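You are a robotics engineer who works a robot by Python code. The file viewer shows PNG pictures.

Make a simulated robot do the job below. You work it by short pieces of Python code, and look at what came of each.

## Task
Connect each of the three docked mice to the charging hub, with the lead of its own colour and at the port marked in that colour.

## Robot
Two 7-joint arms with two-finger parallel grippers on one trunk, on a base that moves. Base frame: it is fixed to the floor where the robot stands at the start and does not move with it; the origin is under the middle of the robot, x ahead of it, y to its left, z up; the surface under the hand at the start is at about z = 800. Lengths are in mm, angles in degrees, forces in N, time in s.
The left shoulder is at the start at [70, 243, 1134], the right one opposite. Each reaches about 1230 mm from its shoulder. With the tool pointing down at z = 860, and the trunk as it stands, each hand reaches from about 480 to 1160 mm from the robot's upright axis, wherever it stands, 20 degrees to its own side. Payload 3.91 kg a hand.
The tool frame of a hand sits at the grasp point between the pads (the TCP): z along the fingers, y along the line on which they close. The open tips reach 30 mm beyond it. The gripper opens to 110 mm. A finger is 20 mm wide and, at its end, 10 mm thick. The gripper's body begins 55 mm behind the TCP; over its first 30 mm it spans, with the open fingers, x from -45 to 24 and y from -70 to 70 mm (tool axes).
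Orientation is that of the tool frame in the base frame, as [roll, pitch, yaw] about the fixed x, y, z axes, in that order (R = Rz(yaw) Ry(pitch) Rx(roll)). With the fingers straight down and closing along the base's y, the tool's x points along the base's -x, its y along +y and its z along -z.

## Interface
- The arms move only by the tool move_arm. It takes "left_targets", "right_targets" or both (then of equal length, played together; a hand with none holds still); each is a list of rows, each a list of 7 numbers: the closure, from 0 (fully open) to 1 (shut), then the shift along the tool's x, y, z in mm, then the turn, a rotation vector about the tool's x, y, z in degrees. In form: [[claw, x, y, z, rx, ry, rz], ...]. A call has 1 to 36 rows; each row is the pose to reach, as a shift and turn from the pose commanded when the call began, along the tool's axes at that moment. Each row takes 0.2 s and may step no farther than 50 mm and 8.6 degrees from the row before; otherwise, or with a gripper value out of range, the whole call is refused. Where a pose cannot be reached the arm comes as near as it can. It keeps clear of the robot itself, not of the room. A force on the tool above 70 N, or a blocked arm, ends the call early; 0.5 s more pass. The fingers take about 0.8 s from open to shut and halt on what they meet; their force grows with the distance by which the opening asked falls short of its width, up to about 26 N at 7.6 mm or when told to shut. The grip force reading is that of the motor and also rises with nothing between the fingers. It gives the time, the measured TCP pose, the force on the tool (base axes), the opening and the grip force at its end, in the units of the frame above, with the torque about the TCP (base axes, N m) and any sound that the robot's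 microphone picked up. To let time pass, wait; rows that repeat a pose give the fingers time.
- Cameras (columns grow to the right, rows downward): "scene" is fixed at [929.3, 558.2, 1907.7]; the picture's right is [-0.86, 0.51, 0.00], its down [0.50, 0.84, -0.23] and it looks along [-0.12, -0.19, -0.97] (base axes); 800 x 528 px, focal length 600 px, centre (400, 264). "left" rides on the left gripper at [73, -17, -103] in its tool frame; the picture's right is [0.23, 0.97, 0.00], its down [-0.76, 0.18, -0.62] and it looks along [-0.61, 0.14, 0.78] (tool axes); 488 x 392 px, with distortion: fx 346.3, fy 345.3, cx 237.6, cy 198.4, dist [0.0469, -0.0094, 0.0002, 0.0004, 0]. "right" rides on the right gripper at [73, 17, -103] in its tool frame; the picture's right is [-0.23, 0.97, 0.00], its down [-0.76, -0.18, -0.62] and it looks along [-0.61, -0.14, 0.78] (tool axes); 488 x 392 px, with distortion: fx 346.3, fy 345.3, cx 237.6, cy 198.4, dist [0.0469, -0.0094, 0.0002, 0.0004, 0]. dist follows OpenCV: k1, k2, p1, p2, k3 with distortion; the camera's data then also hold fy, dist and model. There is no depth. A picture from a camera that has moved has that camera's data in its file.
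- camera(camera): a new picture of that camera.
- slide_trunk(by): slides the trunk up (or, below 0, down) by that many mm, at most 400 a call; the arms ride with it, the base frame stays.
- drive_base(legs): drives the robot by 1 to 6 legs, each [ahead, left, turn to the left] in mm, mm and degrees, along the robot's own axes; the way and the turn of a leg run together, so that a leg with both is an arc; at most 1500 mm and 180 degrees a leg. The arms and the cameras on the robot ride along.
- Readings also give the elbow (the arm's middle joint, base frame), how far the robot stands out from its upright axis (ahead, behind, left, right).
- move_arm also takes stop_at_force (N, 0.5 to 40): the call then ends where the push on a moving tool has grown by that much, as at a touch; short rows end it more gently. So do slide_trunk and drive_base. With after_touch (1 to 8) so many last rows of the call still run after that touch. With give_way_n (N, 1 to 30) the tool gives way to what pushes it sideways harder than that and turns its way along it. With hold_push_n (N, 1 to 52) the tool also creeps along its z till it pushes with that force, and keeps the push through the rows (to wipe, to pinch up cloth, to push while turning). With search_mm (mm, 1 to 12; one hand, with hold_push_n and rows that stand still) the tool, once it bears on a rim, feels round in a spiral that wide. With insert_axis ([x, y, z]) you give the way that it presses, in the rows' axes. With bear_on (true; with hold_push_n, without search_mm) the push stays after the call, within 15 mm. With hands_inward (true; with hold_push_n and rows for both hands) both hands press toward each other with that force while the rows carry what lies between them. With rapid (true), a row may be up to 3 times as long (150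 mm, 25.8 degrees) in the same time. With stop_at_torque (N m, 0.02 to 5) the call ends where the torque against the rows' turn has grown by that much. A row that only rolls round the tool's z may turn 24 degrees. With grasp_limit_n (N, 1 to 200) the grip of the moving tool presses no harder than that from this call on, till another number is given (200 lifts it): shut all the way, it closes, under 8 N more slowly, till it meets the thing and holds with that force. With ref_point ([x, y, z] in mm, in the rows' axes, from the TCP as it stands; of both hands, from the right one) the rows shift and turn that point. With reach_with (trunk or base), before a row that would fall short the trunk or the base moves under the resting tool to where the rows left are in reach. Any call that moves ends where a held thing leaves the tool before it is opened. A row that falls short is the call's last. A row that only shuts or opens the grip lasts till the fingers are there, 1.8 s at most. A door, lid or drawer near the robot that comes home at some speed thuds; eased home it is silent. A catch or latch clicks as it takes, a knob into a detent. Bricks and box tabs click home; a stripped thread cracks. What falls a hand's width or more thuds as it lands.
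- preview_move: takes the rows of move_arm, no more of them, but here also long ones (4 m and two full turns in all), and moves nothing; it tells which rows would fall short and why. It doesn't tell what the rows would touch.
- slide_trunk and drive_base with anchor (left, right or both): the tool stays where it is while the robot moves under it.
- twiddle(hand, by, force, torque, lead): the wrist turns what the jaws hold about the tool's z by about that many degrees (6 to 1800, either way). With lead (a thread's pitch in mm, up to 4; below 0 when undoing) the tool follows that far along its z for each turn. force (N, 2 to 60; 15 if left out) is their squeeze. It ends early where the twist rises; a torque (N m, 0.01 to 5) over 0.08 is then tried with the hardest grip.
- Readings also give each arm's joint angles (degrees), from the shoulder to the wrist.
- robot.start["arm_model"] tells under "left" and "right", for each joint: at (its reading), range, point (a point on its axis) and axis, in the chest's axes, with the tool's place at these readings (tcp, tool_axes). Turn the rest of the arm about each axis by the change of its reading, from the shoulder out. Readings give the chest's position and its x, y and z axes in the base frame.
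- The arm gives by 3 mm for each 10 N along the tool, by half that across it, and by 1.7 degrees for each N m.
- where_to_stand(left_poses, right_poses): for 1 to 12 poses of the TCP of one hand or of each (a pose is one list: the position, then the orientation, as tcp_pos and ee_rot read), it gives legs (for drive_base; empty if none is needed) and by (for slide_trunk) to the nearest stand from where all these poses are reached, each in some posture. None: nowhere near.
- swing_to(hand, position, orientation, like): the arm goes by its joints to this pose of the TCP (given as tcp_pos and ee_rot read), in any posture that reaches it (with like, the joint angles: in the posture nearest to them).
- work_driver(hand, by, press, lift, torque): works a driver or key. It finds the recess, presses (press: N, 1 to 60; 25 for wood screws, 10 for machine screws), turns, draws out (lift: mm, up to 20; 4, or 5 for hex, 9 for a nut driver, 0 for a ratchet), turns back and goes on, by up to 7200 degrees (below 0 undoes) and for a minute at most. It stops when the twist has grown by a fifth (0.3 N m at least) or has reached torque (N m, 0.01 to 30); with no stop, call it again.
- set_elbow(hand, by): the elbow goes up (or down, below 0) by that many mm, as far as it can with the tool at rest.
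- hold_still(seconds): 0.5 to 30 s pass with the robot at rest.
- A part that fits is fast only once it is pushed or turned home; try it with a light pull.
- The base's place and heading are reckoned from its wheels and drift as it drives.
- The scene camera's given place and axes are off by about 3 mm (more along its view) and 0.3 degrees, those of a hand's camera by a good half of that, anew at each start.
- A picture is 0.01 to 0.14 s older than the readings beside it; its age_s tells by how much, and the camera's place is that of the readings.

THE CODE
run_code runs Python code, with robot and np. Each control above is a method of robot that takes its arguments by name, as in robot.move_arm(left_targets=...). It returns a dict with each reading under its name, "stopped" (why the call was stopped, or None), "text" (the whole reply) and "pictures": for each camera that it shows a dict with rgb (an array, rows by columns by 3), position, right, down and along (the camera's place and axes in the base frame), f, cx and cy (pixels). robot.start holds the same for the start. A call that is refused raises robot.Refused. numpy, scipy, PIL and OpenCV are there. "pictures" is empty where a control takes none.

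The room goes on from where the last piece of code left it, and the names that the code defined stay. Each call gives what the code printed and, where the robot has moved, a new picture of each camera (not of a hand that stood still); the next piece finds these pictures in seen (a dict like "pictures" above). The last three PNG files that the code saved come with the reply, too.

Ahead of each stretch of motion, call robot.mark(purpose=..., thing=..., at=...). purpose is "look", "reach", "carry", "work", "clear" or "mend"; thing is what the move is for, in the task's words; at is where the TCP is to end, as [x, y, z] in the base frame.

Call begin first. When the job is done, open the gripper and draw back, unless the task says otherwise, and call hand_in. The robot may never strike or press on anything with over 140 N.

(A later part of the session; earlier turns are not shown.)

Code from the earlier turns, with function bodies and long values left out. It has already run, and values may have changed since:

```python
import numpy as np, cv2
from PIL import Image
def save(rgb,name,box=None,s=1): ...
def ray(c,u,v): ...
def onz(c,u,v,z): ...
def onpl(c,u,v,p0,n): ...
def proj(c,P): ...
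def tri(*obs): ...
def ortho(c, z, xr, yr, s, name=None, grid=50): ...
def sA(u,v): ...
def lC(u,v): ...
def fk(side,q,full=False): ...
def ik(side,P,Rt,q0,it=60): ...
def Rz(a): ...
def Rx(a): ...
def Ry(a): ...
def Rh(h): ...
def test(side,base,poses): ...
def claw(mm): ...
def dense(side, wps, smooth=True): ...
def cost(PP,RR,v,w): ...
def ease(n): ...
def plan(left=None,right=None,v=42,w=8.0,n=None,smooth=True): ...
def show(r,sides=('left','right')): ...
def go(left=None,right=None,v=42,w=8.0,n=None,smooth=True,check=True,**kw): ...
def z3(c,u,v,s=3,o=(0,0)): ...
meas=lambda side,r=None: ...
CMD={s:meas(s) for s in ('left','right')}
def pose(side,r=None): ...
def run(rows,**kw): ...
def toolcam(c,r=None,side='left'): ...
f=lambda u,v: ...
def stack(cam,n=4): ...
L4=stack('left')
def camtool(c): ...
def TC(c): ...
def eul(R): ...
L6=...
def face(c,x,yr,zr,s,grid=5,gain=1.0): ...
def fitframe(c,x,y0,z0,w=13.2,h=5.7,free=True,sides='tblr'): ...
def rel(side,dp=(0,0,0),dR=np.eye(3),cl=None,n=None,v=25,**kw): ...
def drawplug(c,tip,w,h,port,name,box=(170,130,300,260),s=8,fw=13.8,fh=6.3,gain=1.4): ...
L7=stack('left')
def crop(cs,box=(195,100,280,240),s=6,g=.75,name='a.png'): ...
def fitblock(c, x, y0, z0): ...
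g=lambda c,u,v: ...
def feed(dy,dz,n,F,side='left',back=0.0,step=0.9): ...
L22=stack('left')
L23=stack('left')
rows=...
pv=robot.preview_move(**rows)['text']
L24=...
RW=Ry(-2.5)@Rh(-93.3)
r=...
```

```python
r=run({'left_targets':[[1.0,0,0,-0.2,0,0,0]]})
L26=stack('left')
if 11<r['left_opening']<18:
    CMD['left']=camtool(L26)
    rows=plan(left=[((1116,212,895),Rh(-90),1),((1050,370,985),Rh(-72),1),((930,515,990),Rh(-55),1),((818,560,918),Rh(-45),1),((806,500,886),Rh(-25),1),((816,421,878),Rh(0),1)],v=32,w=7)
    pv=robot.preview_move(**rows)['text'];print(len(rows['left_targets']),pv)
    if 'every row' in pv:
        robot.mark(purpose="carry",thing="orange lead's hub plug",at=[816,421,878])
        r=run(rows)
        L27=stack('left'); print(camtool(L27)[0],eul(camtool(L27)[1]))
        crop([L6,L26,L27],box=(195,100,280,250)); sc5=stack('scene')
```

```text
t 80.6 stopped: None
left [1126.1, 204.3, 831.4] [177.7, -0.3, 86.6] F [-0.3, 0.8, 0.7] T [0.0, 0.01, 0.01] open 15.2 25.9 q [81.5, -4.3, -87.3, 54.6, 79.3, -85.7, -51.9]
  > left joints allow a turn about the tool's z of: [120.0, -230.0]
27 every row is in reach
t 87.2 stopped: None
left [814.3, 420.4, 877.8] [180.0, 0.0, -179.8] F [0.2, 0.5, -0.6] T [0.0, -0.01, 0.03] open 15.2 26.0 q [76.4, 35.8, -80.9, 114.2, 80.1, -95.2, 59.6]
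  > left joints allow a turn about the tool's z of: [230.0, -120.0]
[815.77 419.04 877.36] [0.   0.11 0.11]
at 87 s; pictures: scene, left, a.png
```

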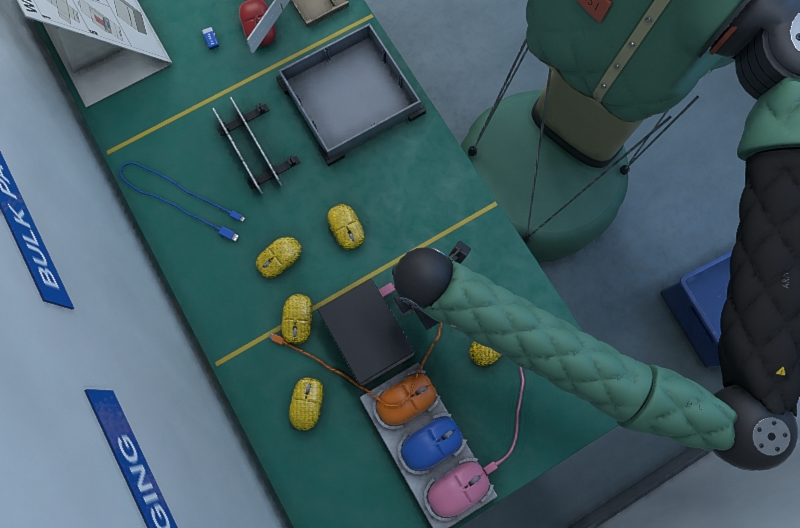

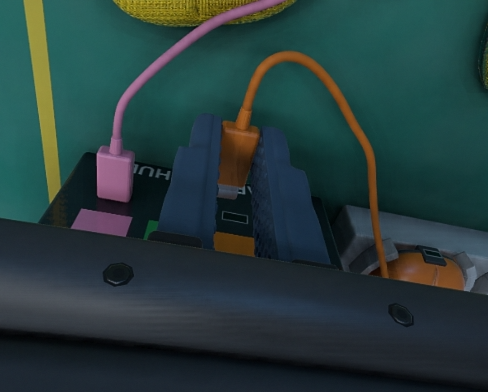

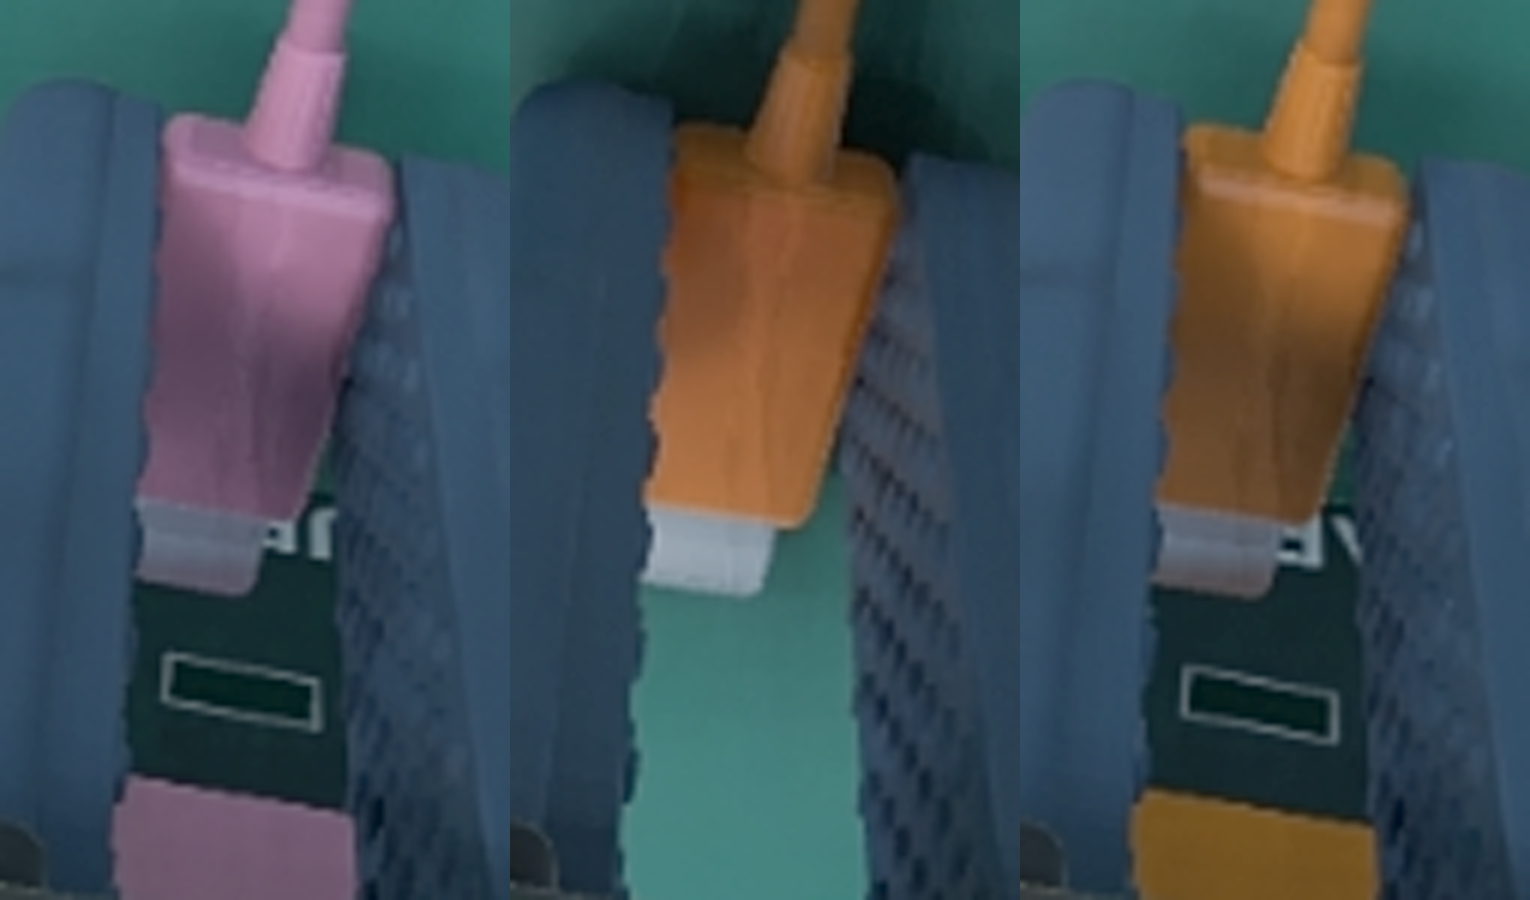

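```python
for x in (863.5,865,866.5): print(x,fitframe(L27,x,431,838.5-(x-865)*1.17).round(2),fitframe(L6,x,367,839.5-(x-865)*1.17).round(2))
g=lambda u,v: z3(TC(L27),u-1020,v,6,(195,100))
for n,(u,v),z in [('mr',(1270,602),24.9),('fr',(1319,526),23.2),('rl',(1196,180),22.7),('rr',(1408,215),23.3)]: print(n,onz(*g(u,v),z))
ortho(sc5,803,(740,1200),(230,640),2.6,'a.png',grid=20);
```

```text
863.5 [429.14 842.1   13.78   6.34] [366.54 841.31  13.77   6.29]
865 [429.47 840.36  13.95   6.41] [366.85 839.56  13.94   6.37]
866.5 [429.81 838.63  14.12   6.48] [367.16 837.82  14.12   6.45]
mr [-28.13   6.42  24.9 ]
fr [-18.66   8.07  23.2 ]
rl [ 8.07 -7.08 22.7 ]
rr [ 8.48  7.63 23.3 ]
at 87 s; pictures: a.png
```

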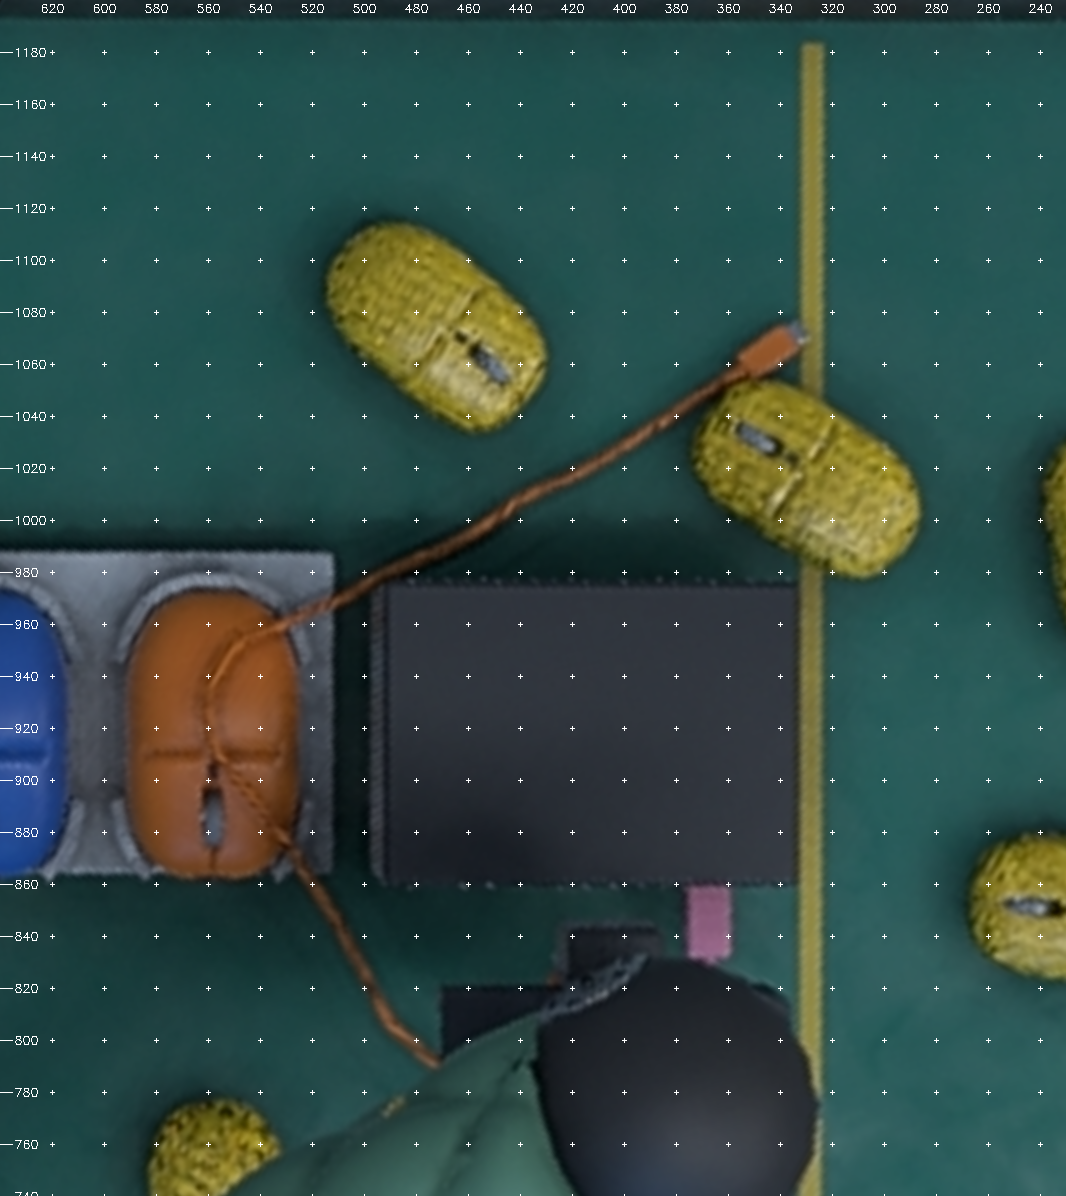

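```python
tip=np.array([-28.3,0.2,27.0]); port=np.array([865.4,429.6,839.7])
CMD['left']=camtool(L27)
R=Rx(2.4)@Rh(0); tgt=port-[2.5,0,0.6]-R@tip
robot.mark(purpose="carry",thing="orange lead's hub plug",at=tgt.tolist())
r=go(left=[(tgt,R,1)],v=10)
L28=stack('left'); p,R=camtool(L28); print(p,eul(R),'tip',p+R@tip)
drawplug(L28,tip,12,4.5,port,'a.png',box=(190,160,270,230),s=10)
Image.fromarray(np.vstack([face(c,865,(345,495),(825,872),10,gain=1.6) for c in (L28,L7)])).save('b.png')
```

```text
t 88.3 stopped: None
left [831.1, 429.8, 865.2] [177.9, 0.0, -179.9] F [-0.4, -0.6, -0.5] T [-0.01, 0.0, 0.01] open 15.2 25.9 q [76.5, 35.0, -81.9, 111.5, 78.4, -95.7, 57.8]
  > left joints allow a turn about the tool's z of: [230.0, -120.0]
[833.27 428.8  864.79] [ 2.   -0.03 -0.03] tip [861.59 429.93 837.83]
at 88 s; pictures: scene, left, a.png, b.png
```

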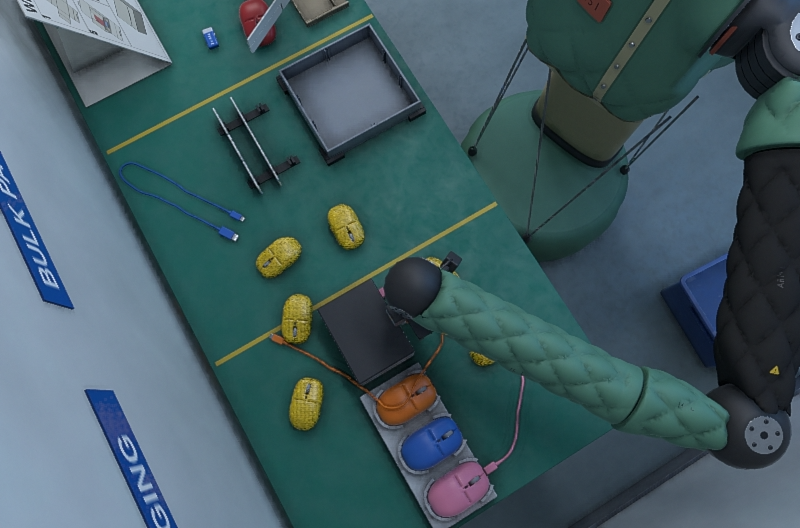

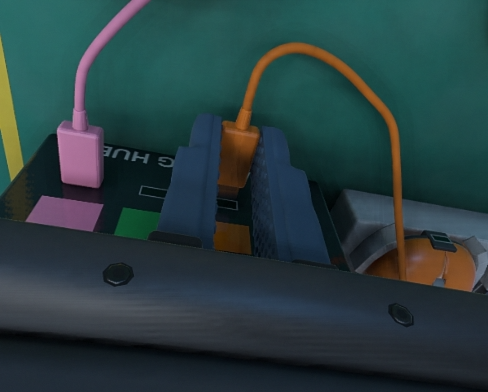

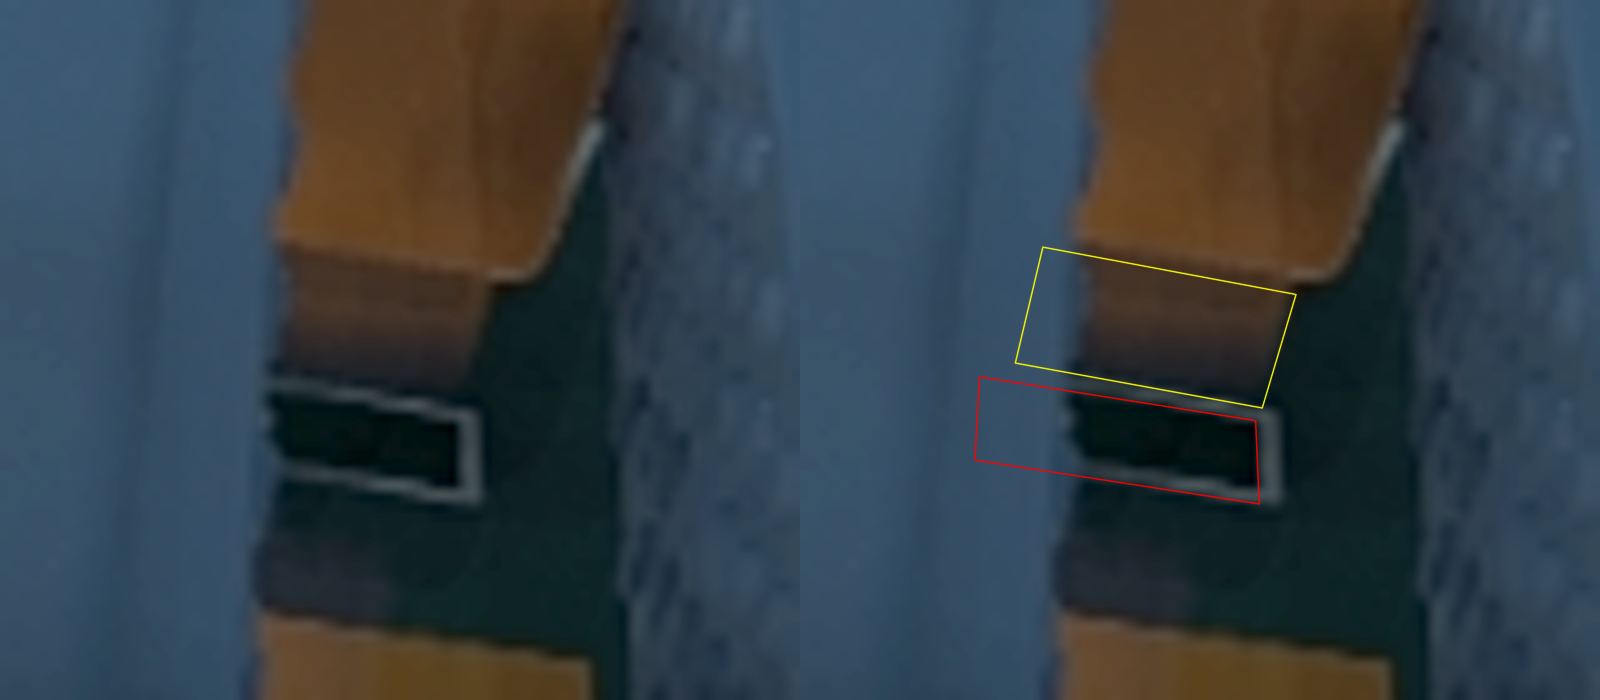

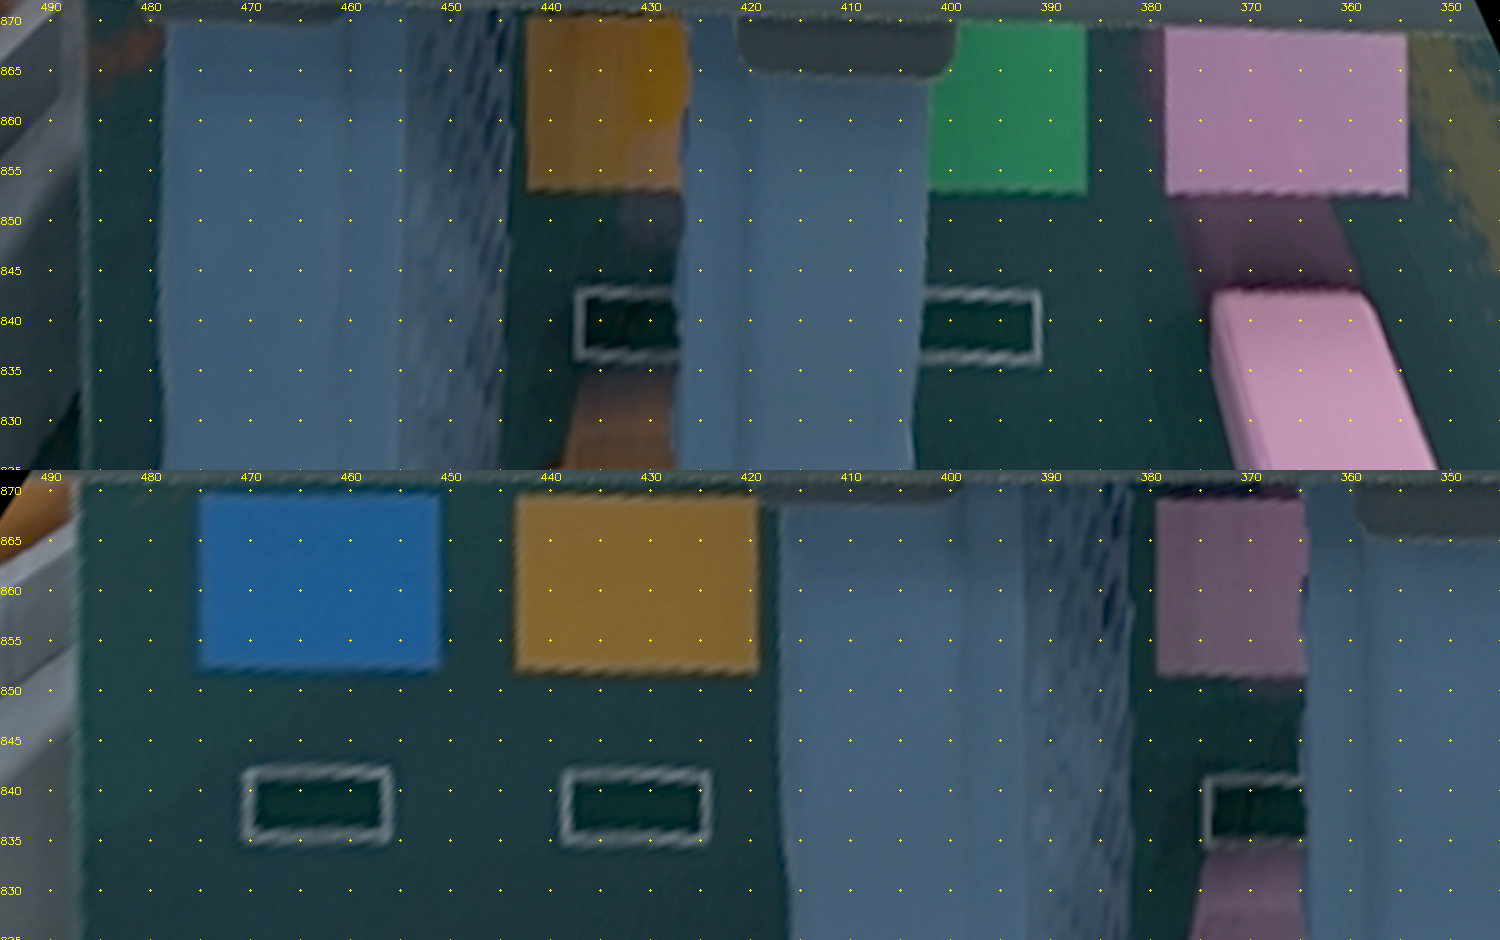

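```python
robot.mark(purpose="work",thing="orange lead's plug into the orange hub port",at=[846.5,429.3,865.3])
r=feed(0.5,0.5,15,8)
L29=stack('left'); p,R=camtool(L29); print(p,eul(R),'tip',p+R@tip)
drawplug(L29,tip,12,4.5,None,'a.png',box=(190,160,270,230),s=10)
```

```text
t 91.1 stopped: stopped in row 11 (left hand): the force on the tool changed by as much as was asked; the commanded pose now lies on the row's line, as far along as the tool got
left [839.3, 429.8, 866.1] [177.9, -0.1, -179.9] F [-1.7, 0.9, -0.8] T [0.02, 0.06, 0.03] open 15.1 26.1 q [76.5, 34.5, -81.8, 110.6, 78.4, -95.8, 57.3]
  > left joints allow a turn about the tool's z of: [230.0, -120.0]
  > stopped in row 11 (left hand): the force on the tool changed by as much as was asked; the commanded pose now lies on the row's line, as far along as the tool got
[839.3  430.45 865.16] [2.13 0.1  0.07] tip [867.55 431.68 838.14]
at 91 s; pictures: scene, left, a.png
```

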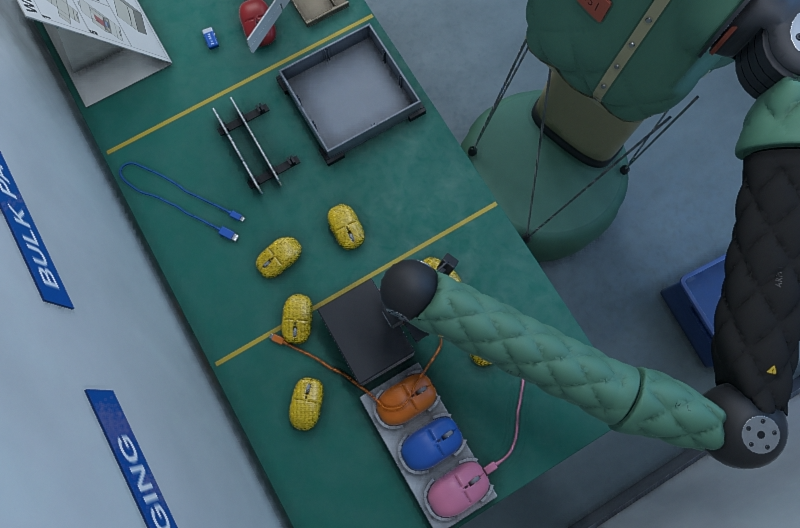

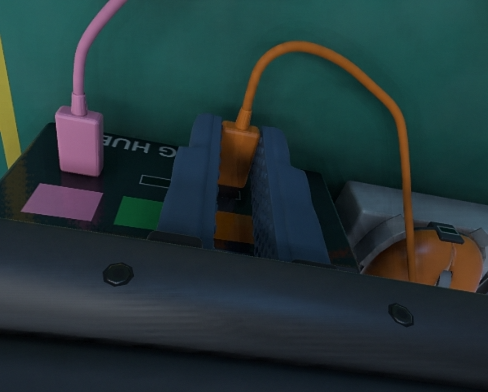

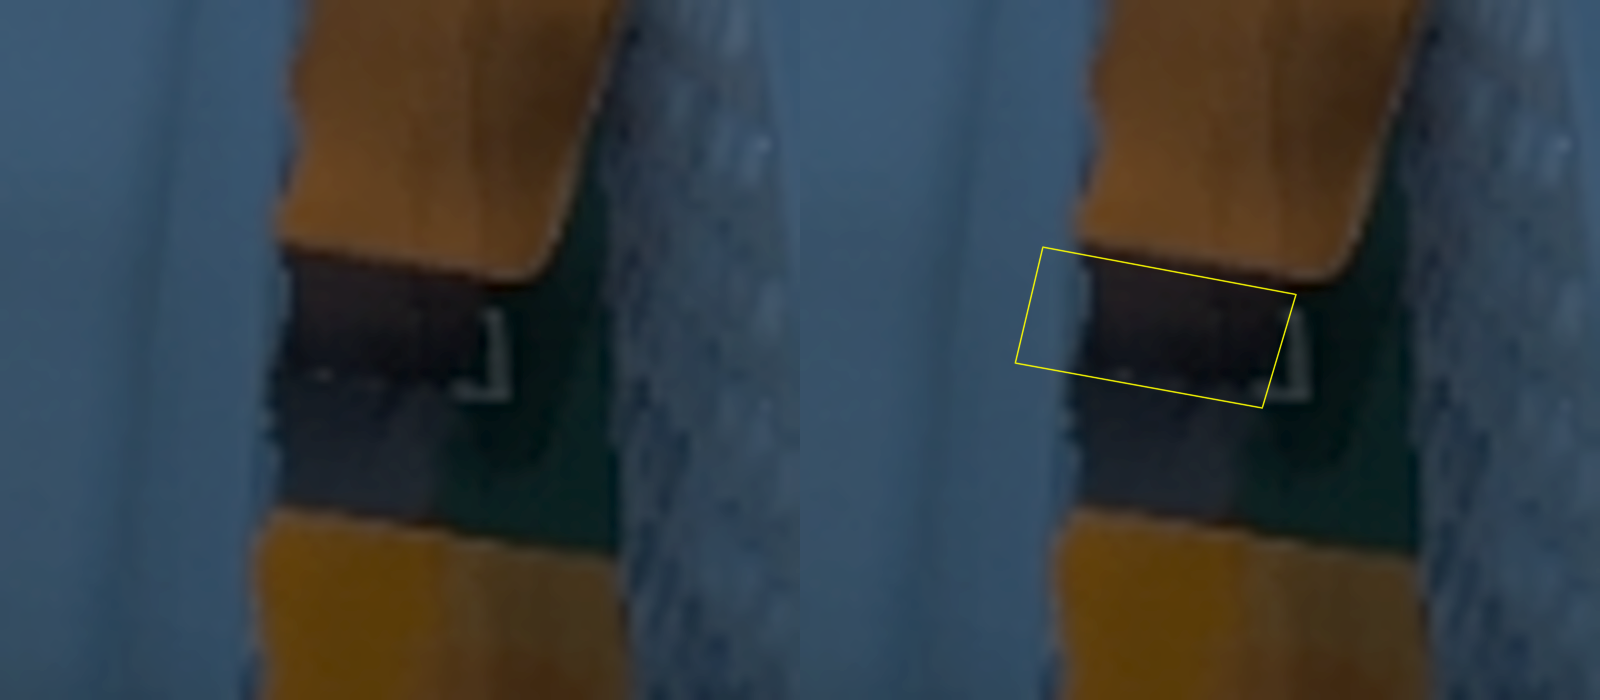

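```python
rows=[[1,0.7,0.7,1.3,0,0,0],[1,0.7,0.7,1.3,0,0,0]]+[[1,0.7-k,0.7,1.3,0,0,0] for k in range(1,13)]
r=run({'left_targets':rows},stop_at_force=10)
L30=stack('left'); p,R=camtool(L30); print(p,eul(R),'tip',p+R@tip)
drawplug(L30,tip,12,4.5,None,'a.png',box=(190,160,270,230),s=10)
```

```text
t 93.9 stopped: stopped in row 12 (left hand): the force on the tool changed by as much as was asked; the commanded pose now lies on the row's line, as far along as the tool got
left [842.7, 430.7, 864.8] [177.7, -0.3, -179.7] F [-0.8, -0.1, -2.6] T [0.01, 0.09, 0.01] open 15.1 26.0 q [76.5, 34.2, -81.8, 109.8, 78.3, -96.0, 57.0]
  > left joints allow a turn about the tool's z of: [230.0, -120.0]
  > stopped in row 12 (left hand): the force on the tool changed by as much as was asked; the commanded pose now lies on the row's line, as far along as the tool got
[842.72 429.38 864.91] [2.23 0.25 0.11] tip [870.9  430.68 837.82]
at 94 s; pictures: scene, left, a.png
```

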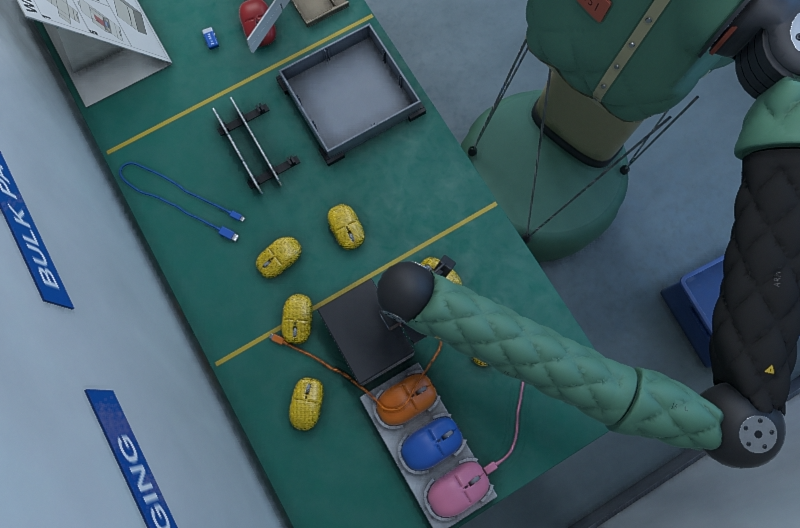

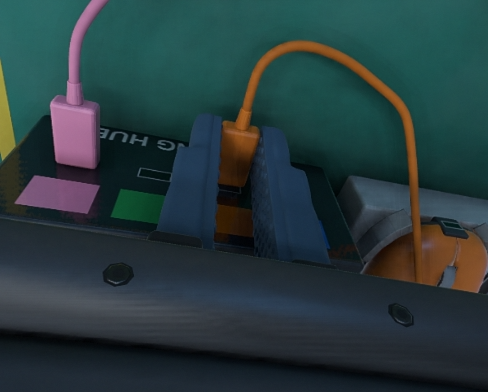

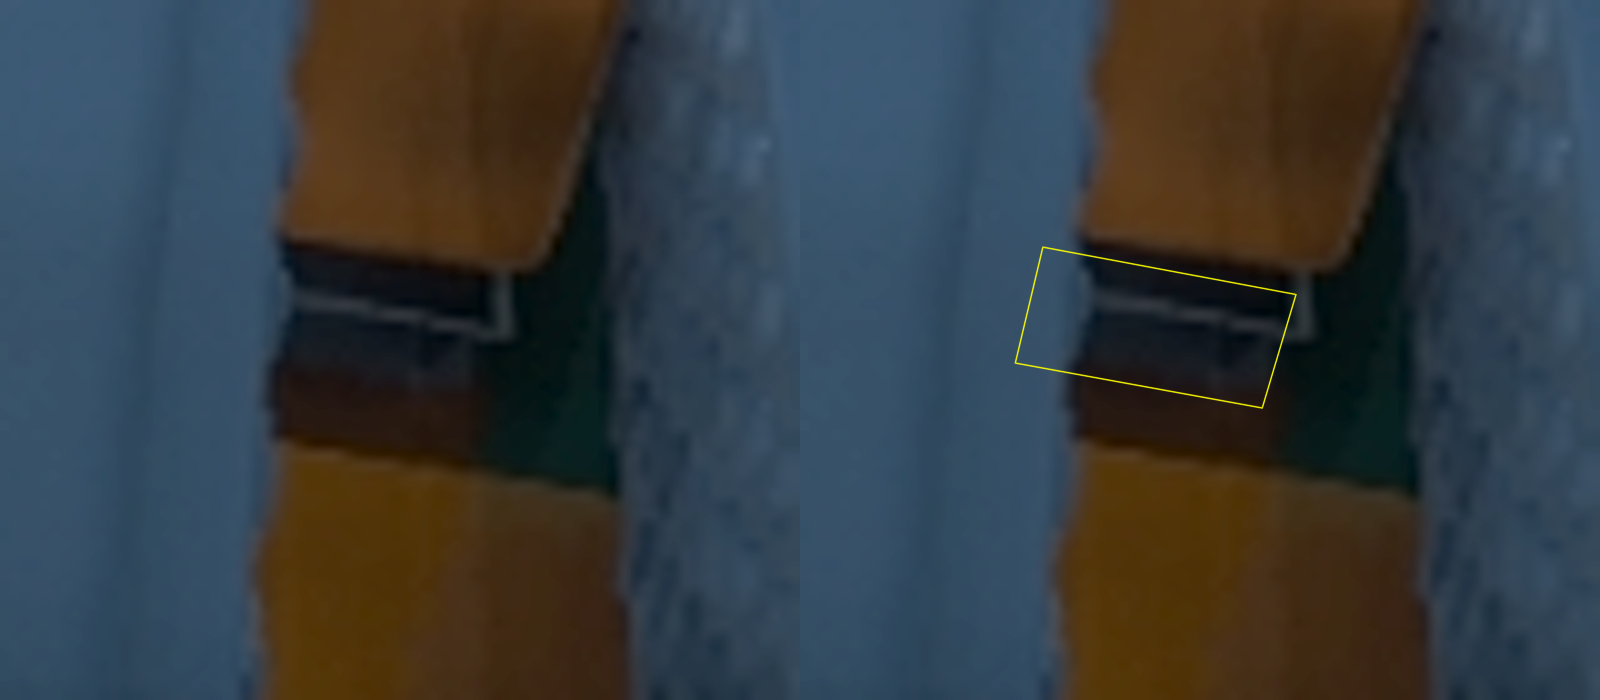

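```python
def home(F=20,n=14):
    r=run({'left_targets':[[1,-0.8*k,0,0,0,0,0] for k in range(1,n+1)]},stop_at_force=F)
    a=stack('left'); print(camtool(a)[0])
    if 'snap' in r['text']:
        d=max(0,-r['left_contact_force'][0])/4.5+0.9
        r=run({'left_targets':[[1,x*d,0,0,0,0,0] for x in (.35,.7,1,1,1)]})
    b=stack('left'); crop([a,b],box=(170,110,300,240),s=6); return r,b
r,L31=home()
```

```text
t 97.1 stopped: stopped in row 13 (left hand): the force on the tool changed by as much as was asked; the commanded pose now lies on the row's line, as far along as the tool got
left [847.3, 430.8, 864.3] [177.1, -0.4, 179.8] F [-3.8, 1.7, 0.2] T [0.08, 0.1, 0.03] open 15.1 25.6 q [76.6, 33.7, -81.9, 109.1, 78.2, -96.4, 56.5]
  > left joints allow a turn about the tool's z of: [230.0, -120.0]
  > heard: snap
  > stopped in row 13 (left hand): the force on the tool changed by as much as was asked; the commanded pose now lies on the row's line, as far along as the tool got
[847.71 430.54 864.28]
t 98.1 stopped: None
left [847.0, 430.9, 864.0] [177.5, 0.4, -180.0] F [1.3, 2.4, -2.9] T [0.06, 0.03, 0.04] open 15.1 26.7 q [76.5, 34.0, -81.7, 109.6, 77.6, -95.9, 56.7]
  > left_mean force: [-0.06, 2.68, -2.57]
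  > right_mean force: [0.1, -0.25, 0.03]
  > left joints allow a turn about the tool's z of: [230.0, -120.0]
at 98 s; pictures: scene, left, a.png
```

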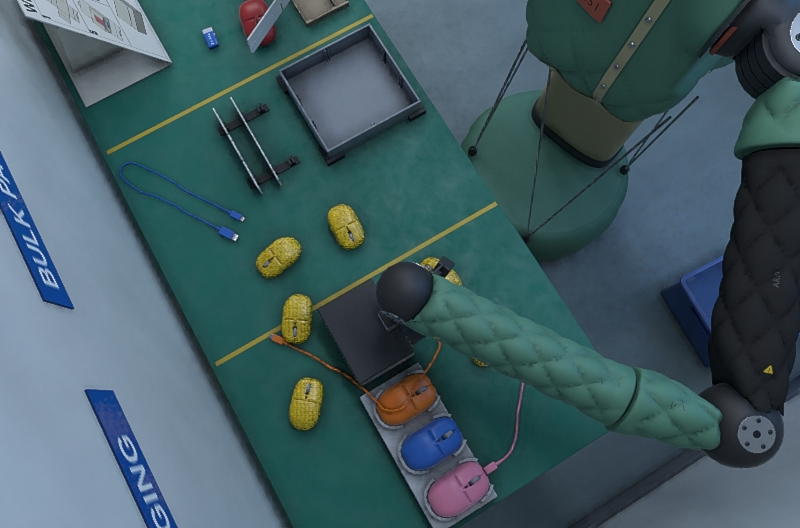

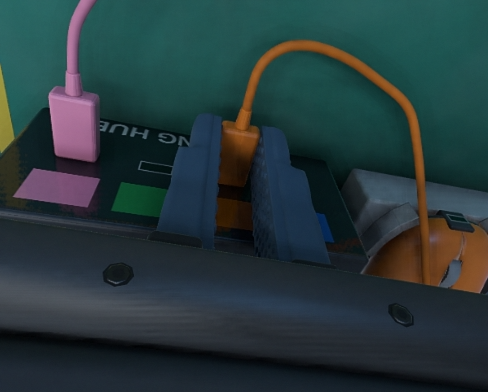

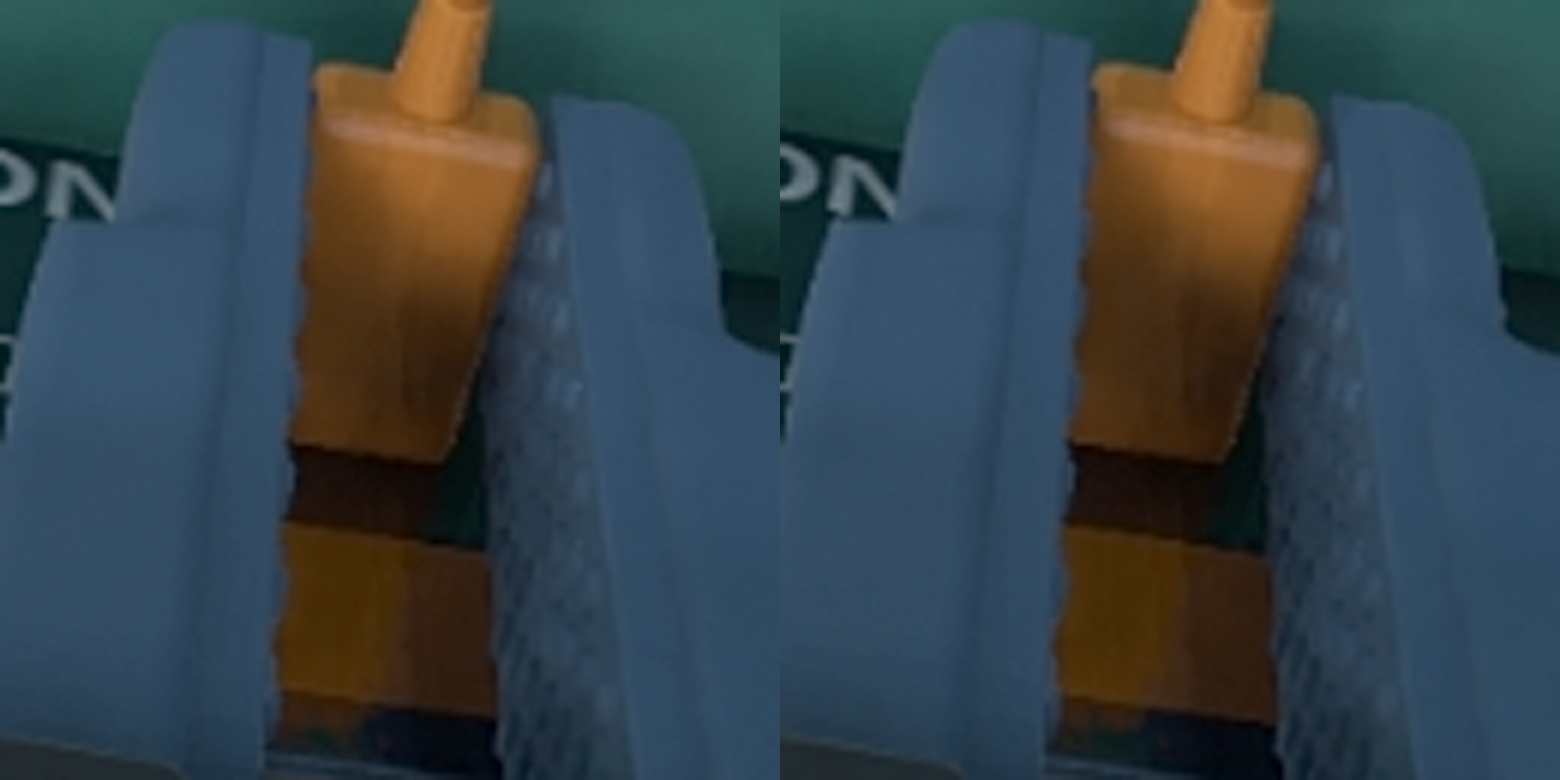

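```python
r=run({'left_targets':[[1,0.8,0,0,0,0,0]]*3})
if r['left_contact_force'][0]>1.5:
    robot.mark(purpose="clear",thing="orange lead's hub plug",at=[842,430,905])
    r=run({'left_targets':[[claw(24),-0.5,0,0,0,0,0]]})
    L32=stack('left'); CMD['left']=camtool(L32)
    rows=plan(left=[((843,429,905),Rh(0),claw(24)),((870,380,960),Rh(25),claw(26)),((1000,180,945),Rh(95),claw(28)),((1054,107,892),Rh(120),claw(28))],v=45)
    print(robot.preview_move(**rows)['text'])
```

```text
t 98.8 stopped: None
left [846.9, 431.0, 864.0] [177.7, 0.6, 179.9] F [2.7, 0.9, -3.8] T [0.05, -0.02, -0.01] open 15.1 25.8 q [76.4, 34.1, -81.7, 109.8, 77.5, -95.7, 56.7]
  > left_mean force: [2.5, 0.76, -2.88]
  > right_mean force: [-0.38, -0.07, -0.06]
  > left joints allow a turn about the tool's z of: [230.0, -120.0]
t 100.2 stopped: None
left [844.7, 428.6, 865.2] [177.5, 0.3, 179.9] F [0.2, 0.3, 0.1] T [0.02, -0.02, -0.02] open 23.9 0.1 q [76.4, 34.1, -81.7, 109.8, 77.7, -95.8, 56.7]
  > left joints allow a turn about the tool's z of: [230.0, -120.0]
every row is in reach
at 100 s; pictures: scene, left
```

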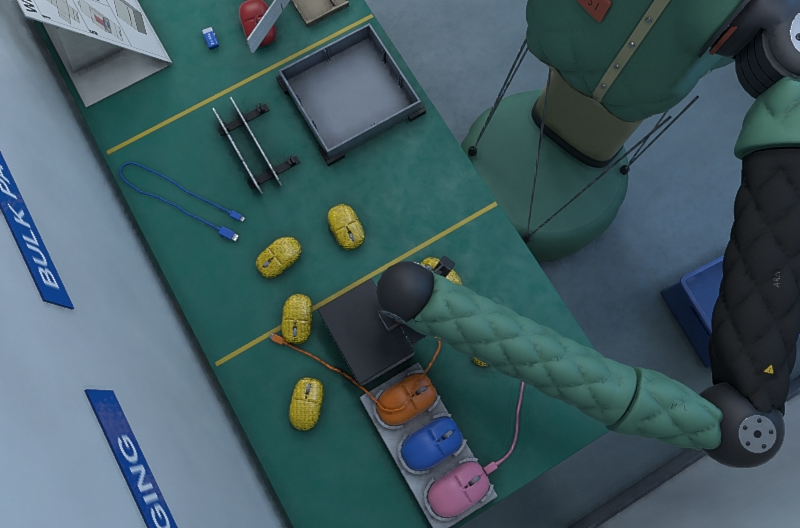

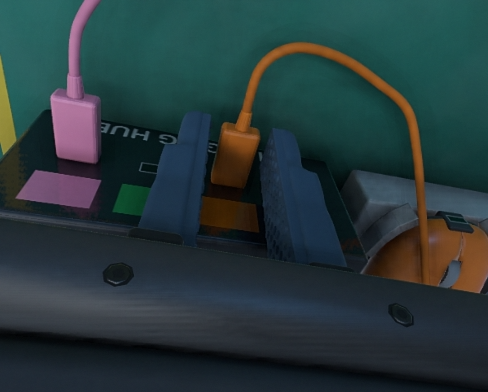

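```python
robot.mark(purpose="reach",thing="blue lead's hub plug",at=[1054,107,892])
r=run(rows)
L33=stack('left'); ortho(L33,808,(1000,1090),(60,150),9,'a.png',grid=10); sc6=stack('scene'); ortho(sc6,835,(740,900),(330,600),5,'b.png',grid=10);
```

```text
t 105.0 stopped: None
left [1054.3, 106.5, 892.2] [179.6, 0.1, -59.8] F [0.7, 0.7, 0.4] T [0.01, 0.0, 0.02] open 27.4 0.1 q [79.2, -7.3, -77.9, 64.3, 74.5, -96.9, 172.0]
  > left joints allow a turn about the tool's z of: [340.0, 0.0]
at 105 s; pictures: scene, left, a.png, b.png
```

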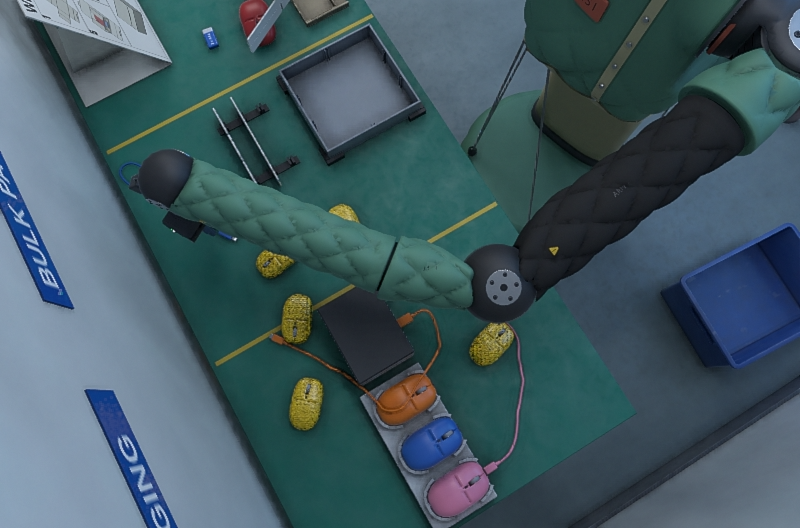

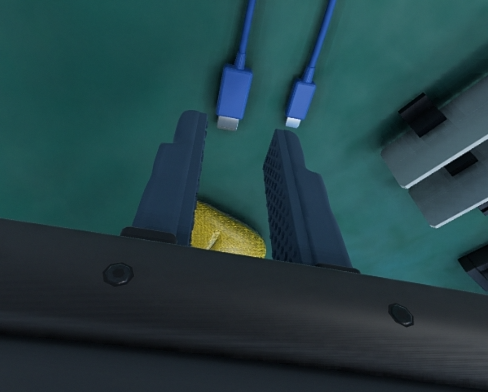

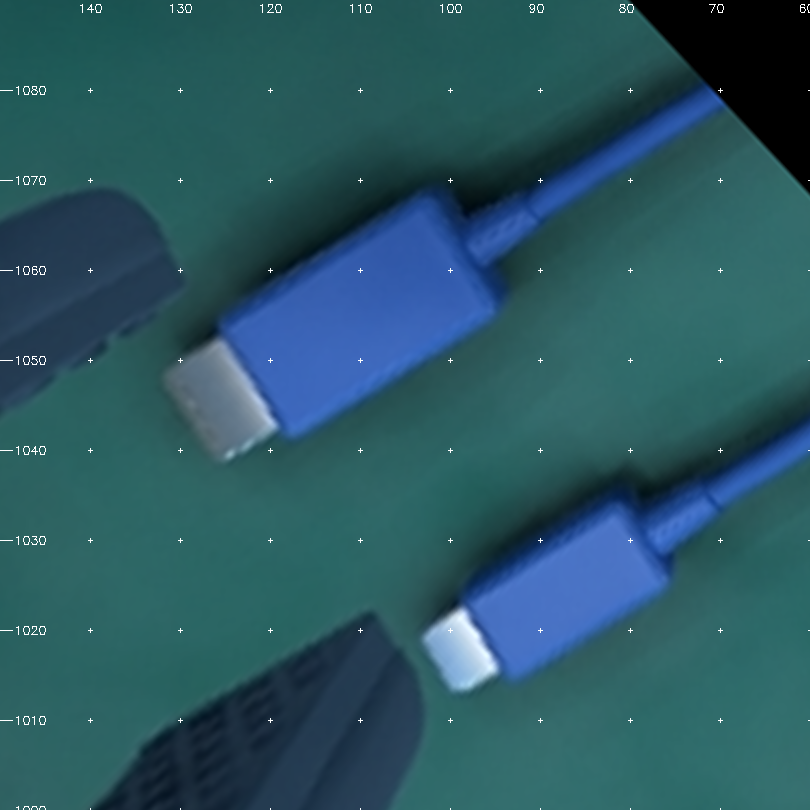

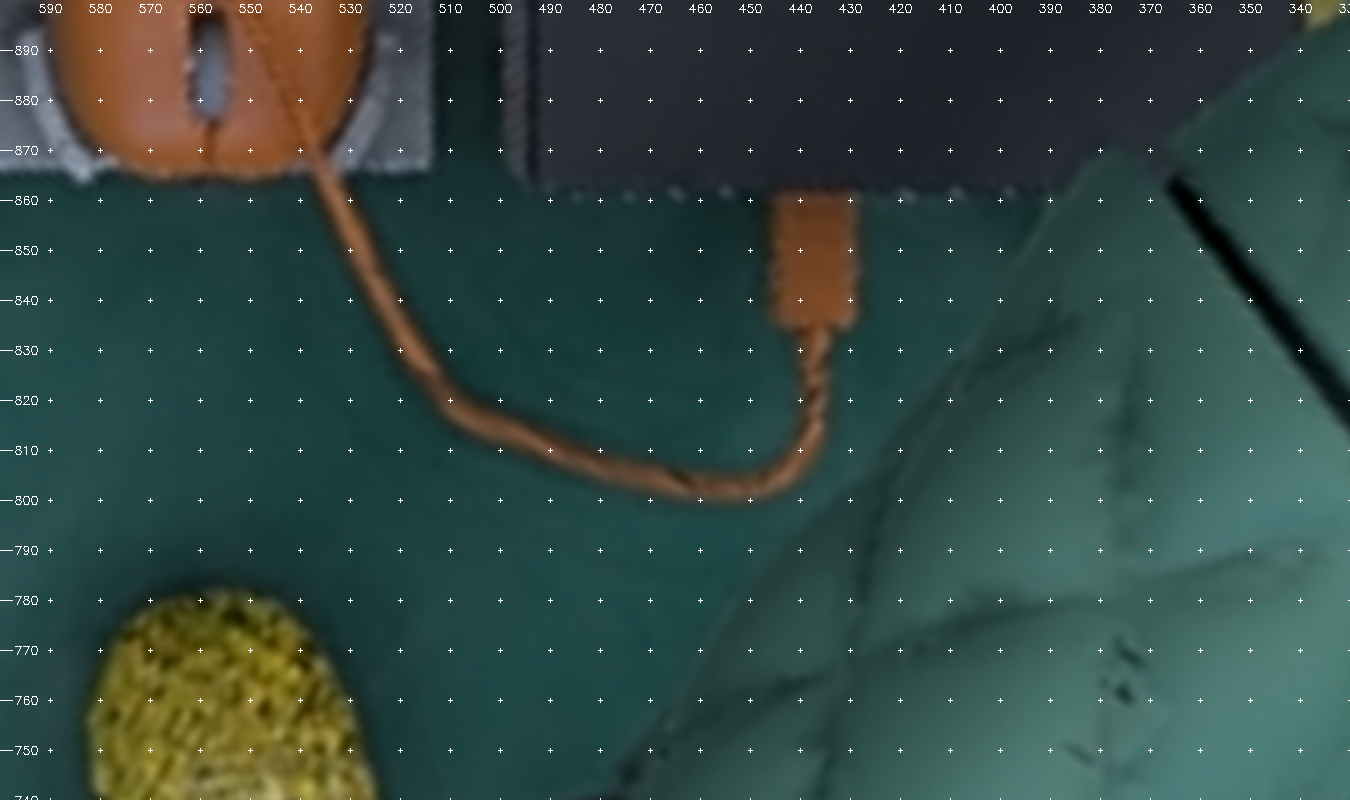

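```python
CMD['left']=camtool(L33)
robot.mark(purpose="reach",thing="blue lead's hub plug",at=[1056.3,107.4,830])
r=go(left=[((1056.3,107.4,860),Rh(120),claw(26)),((1056.3,107.4,833.5),Rh(120),claw(26))],v=22)
if not r['stopped']:
    r=run({'left_targets':[[claw(26),0,0,0.9*k,0,0,0] for k in range(1,10)]},stop_at_force=2)
    L34=stack('left'); print(camtool(L34)[0],eul(camtool(L34)[1]))
    crop([L4,L34],box=(170,90,300,220),s=6)
```

```text
t 106.2 stopped: None
left [1057.4, 105.9, 834.0] [-179.8, 0.0, -60.0] F [-0.4, -0.2, -0.3] T [-0.01, 0.02, 0.0] open 27.4 0.1 q [76.3, -7.6, -80.4, 62.8, 72.1, -93.1, 171.2]
  > left joints allow a turn about the tool's z of: [340.0, 0.0]
t 107.8 stopped: stopped in row 5 (left hand): the force on the tool changed by as much as was asked; the commanded pose now lies on the row's line, as far along as the tool got
left [1057.3, 106.2, 830.4] [-179.9, -0.1, -59.9] F [-0.7, -0.1, 1.2] T [0.0, -0.01, 0.01] open 27.4 0.1 q [76.0, -7.6, -80.4, 62.8, 71.9, -93.0, 171.2]
  > left joints allow a turn about the tool's z of: [340.0, 0.0]
  > stopped in row 5 (left hand): the force on the tool changed by as much as was asked; the commanded pose now lies on the row's line, as far along as the tool got
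[1056.68  107.09  830.3 ] [ -0.22   0.03 120.08]
at 108 s; pictures: scene, left, a.png
```

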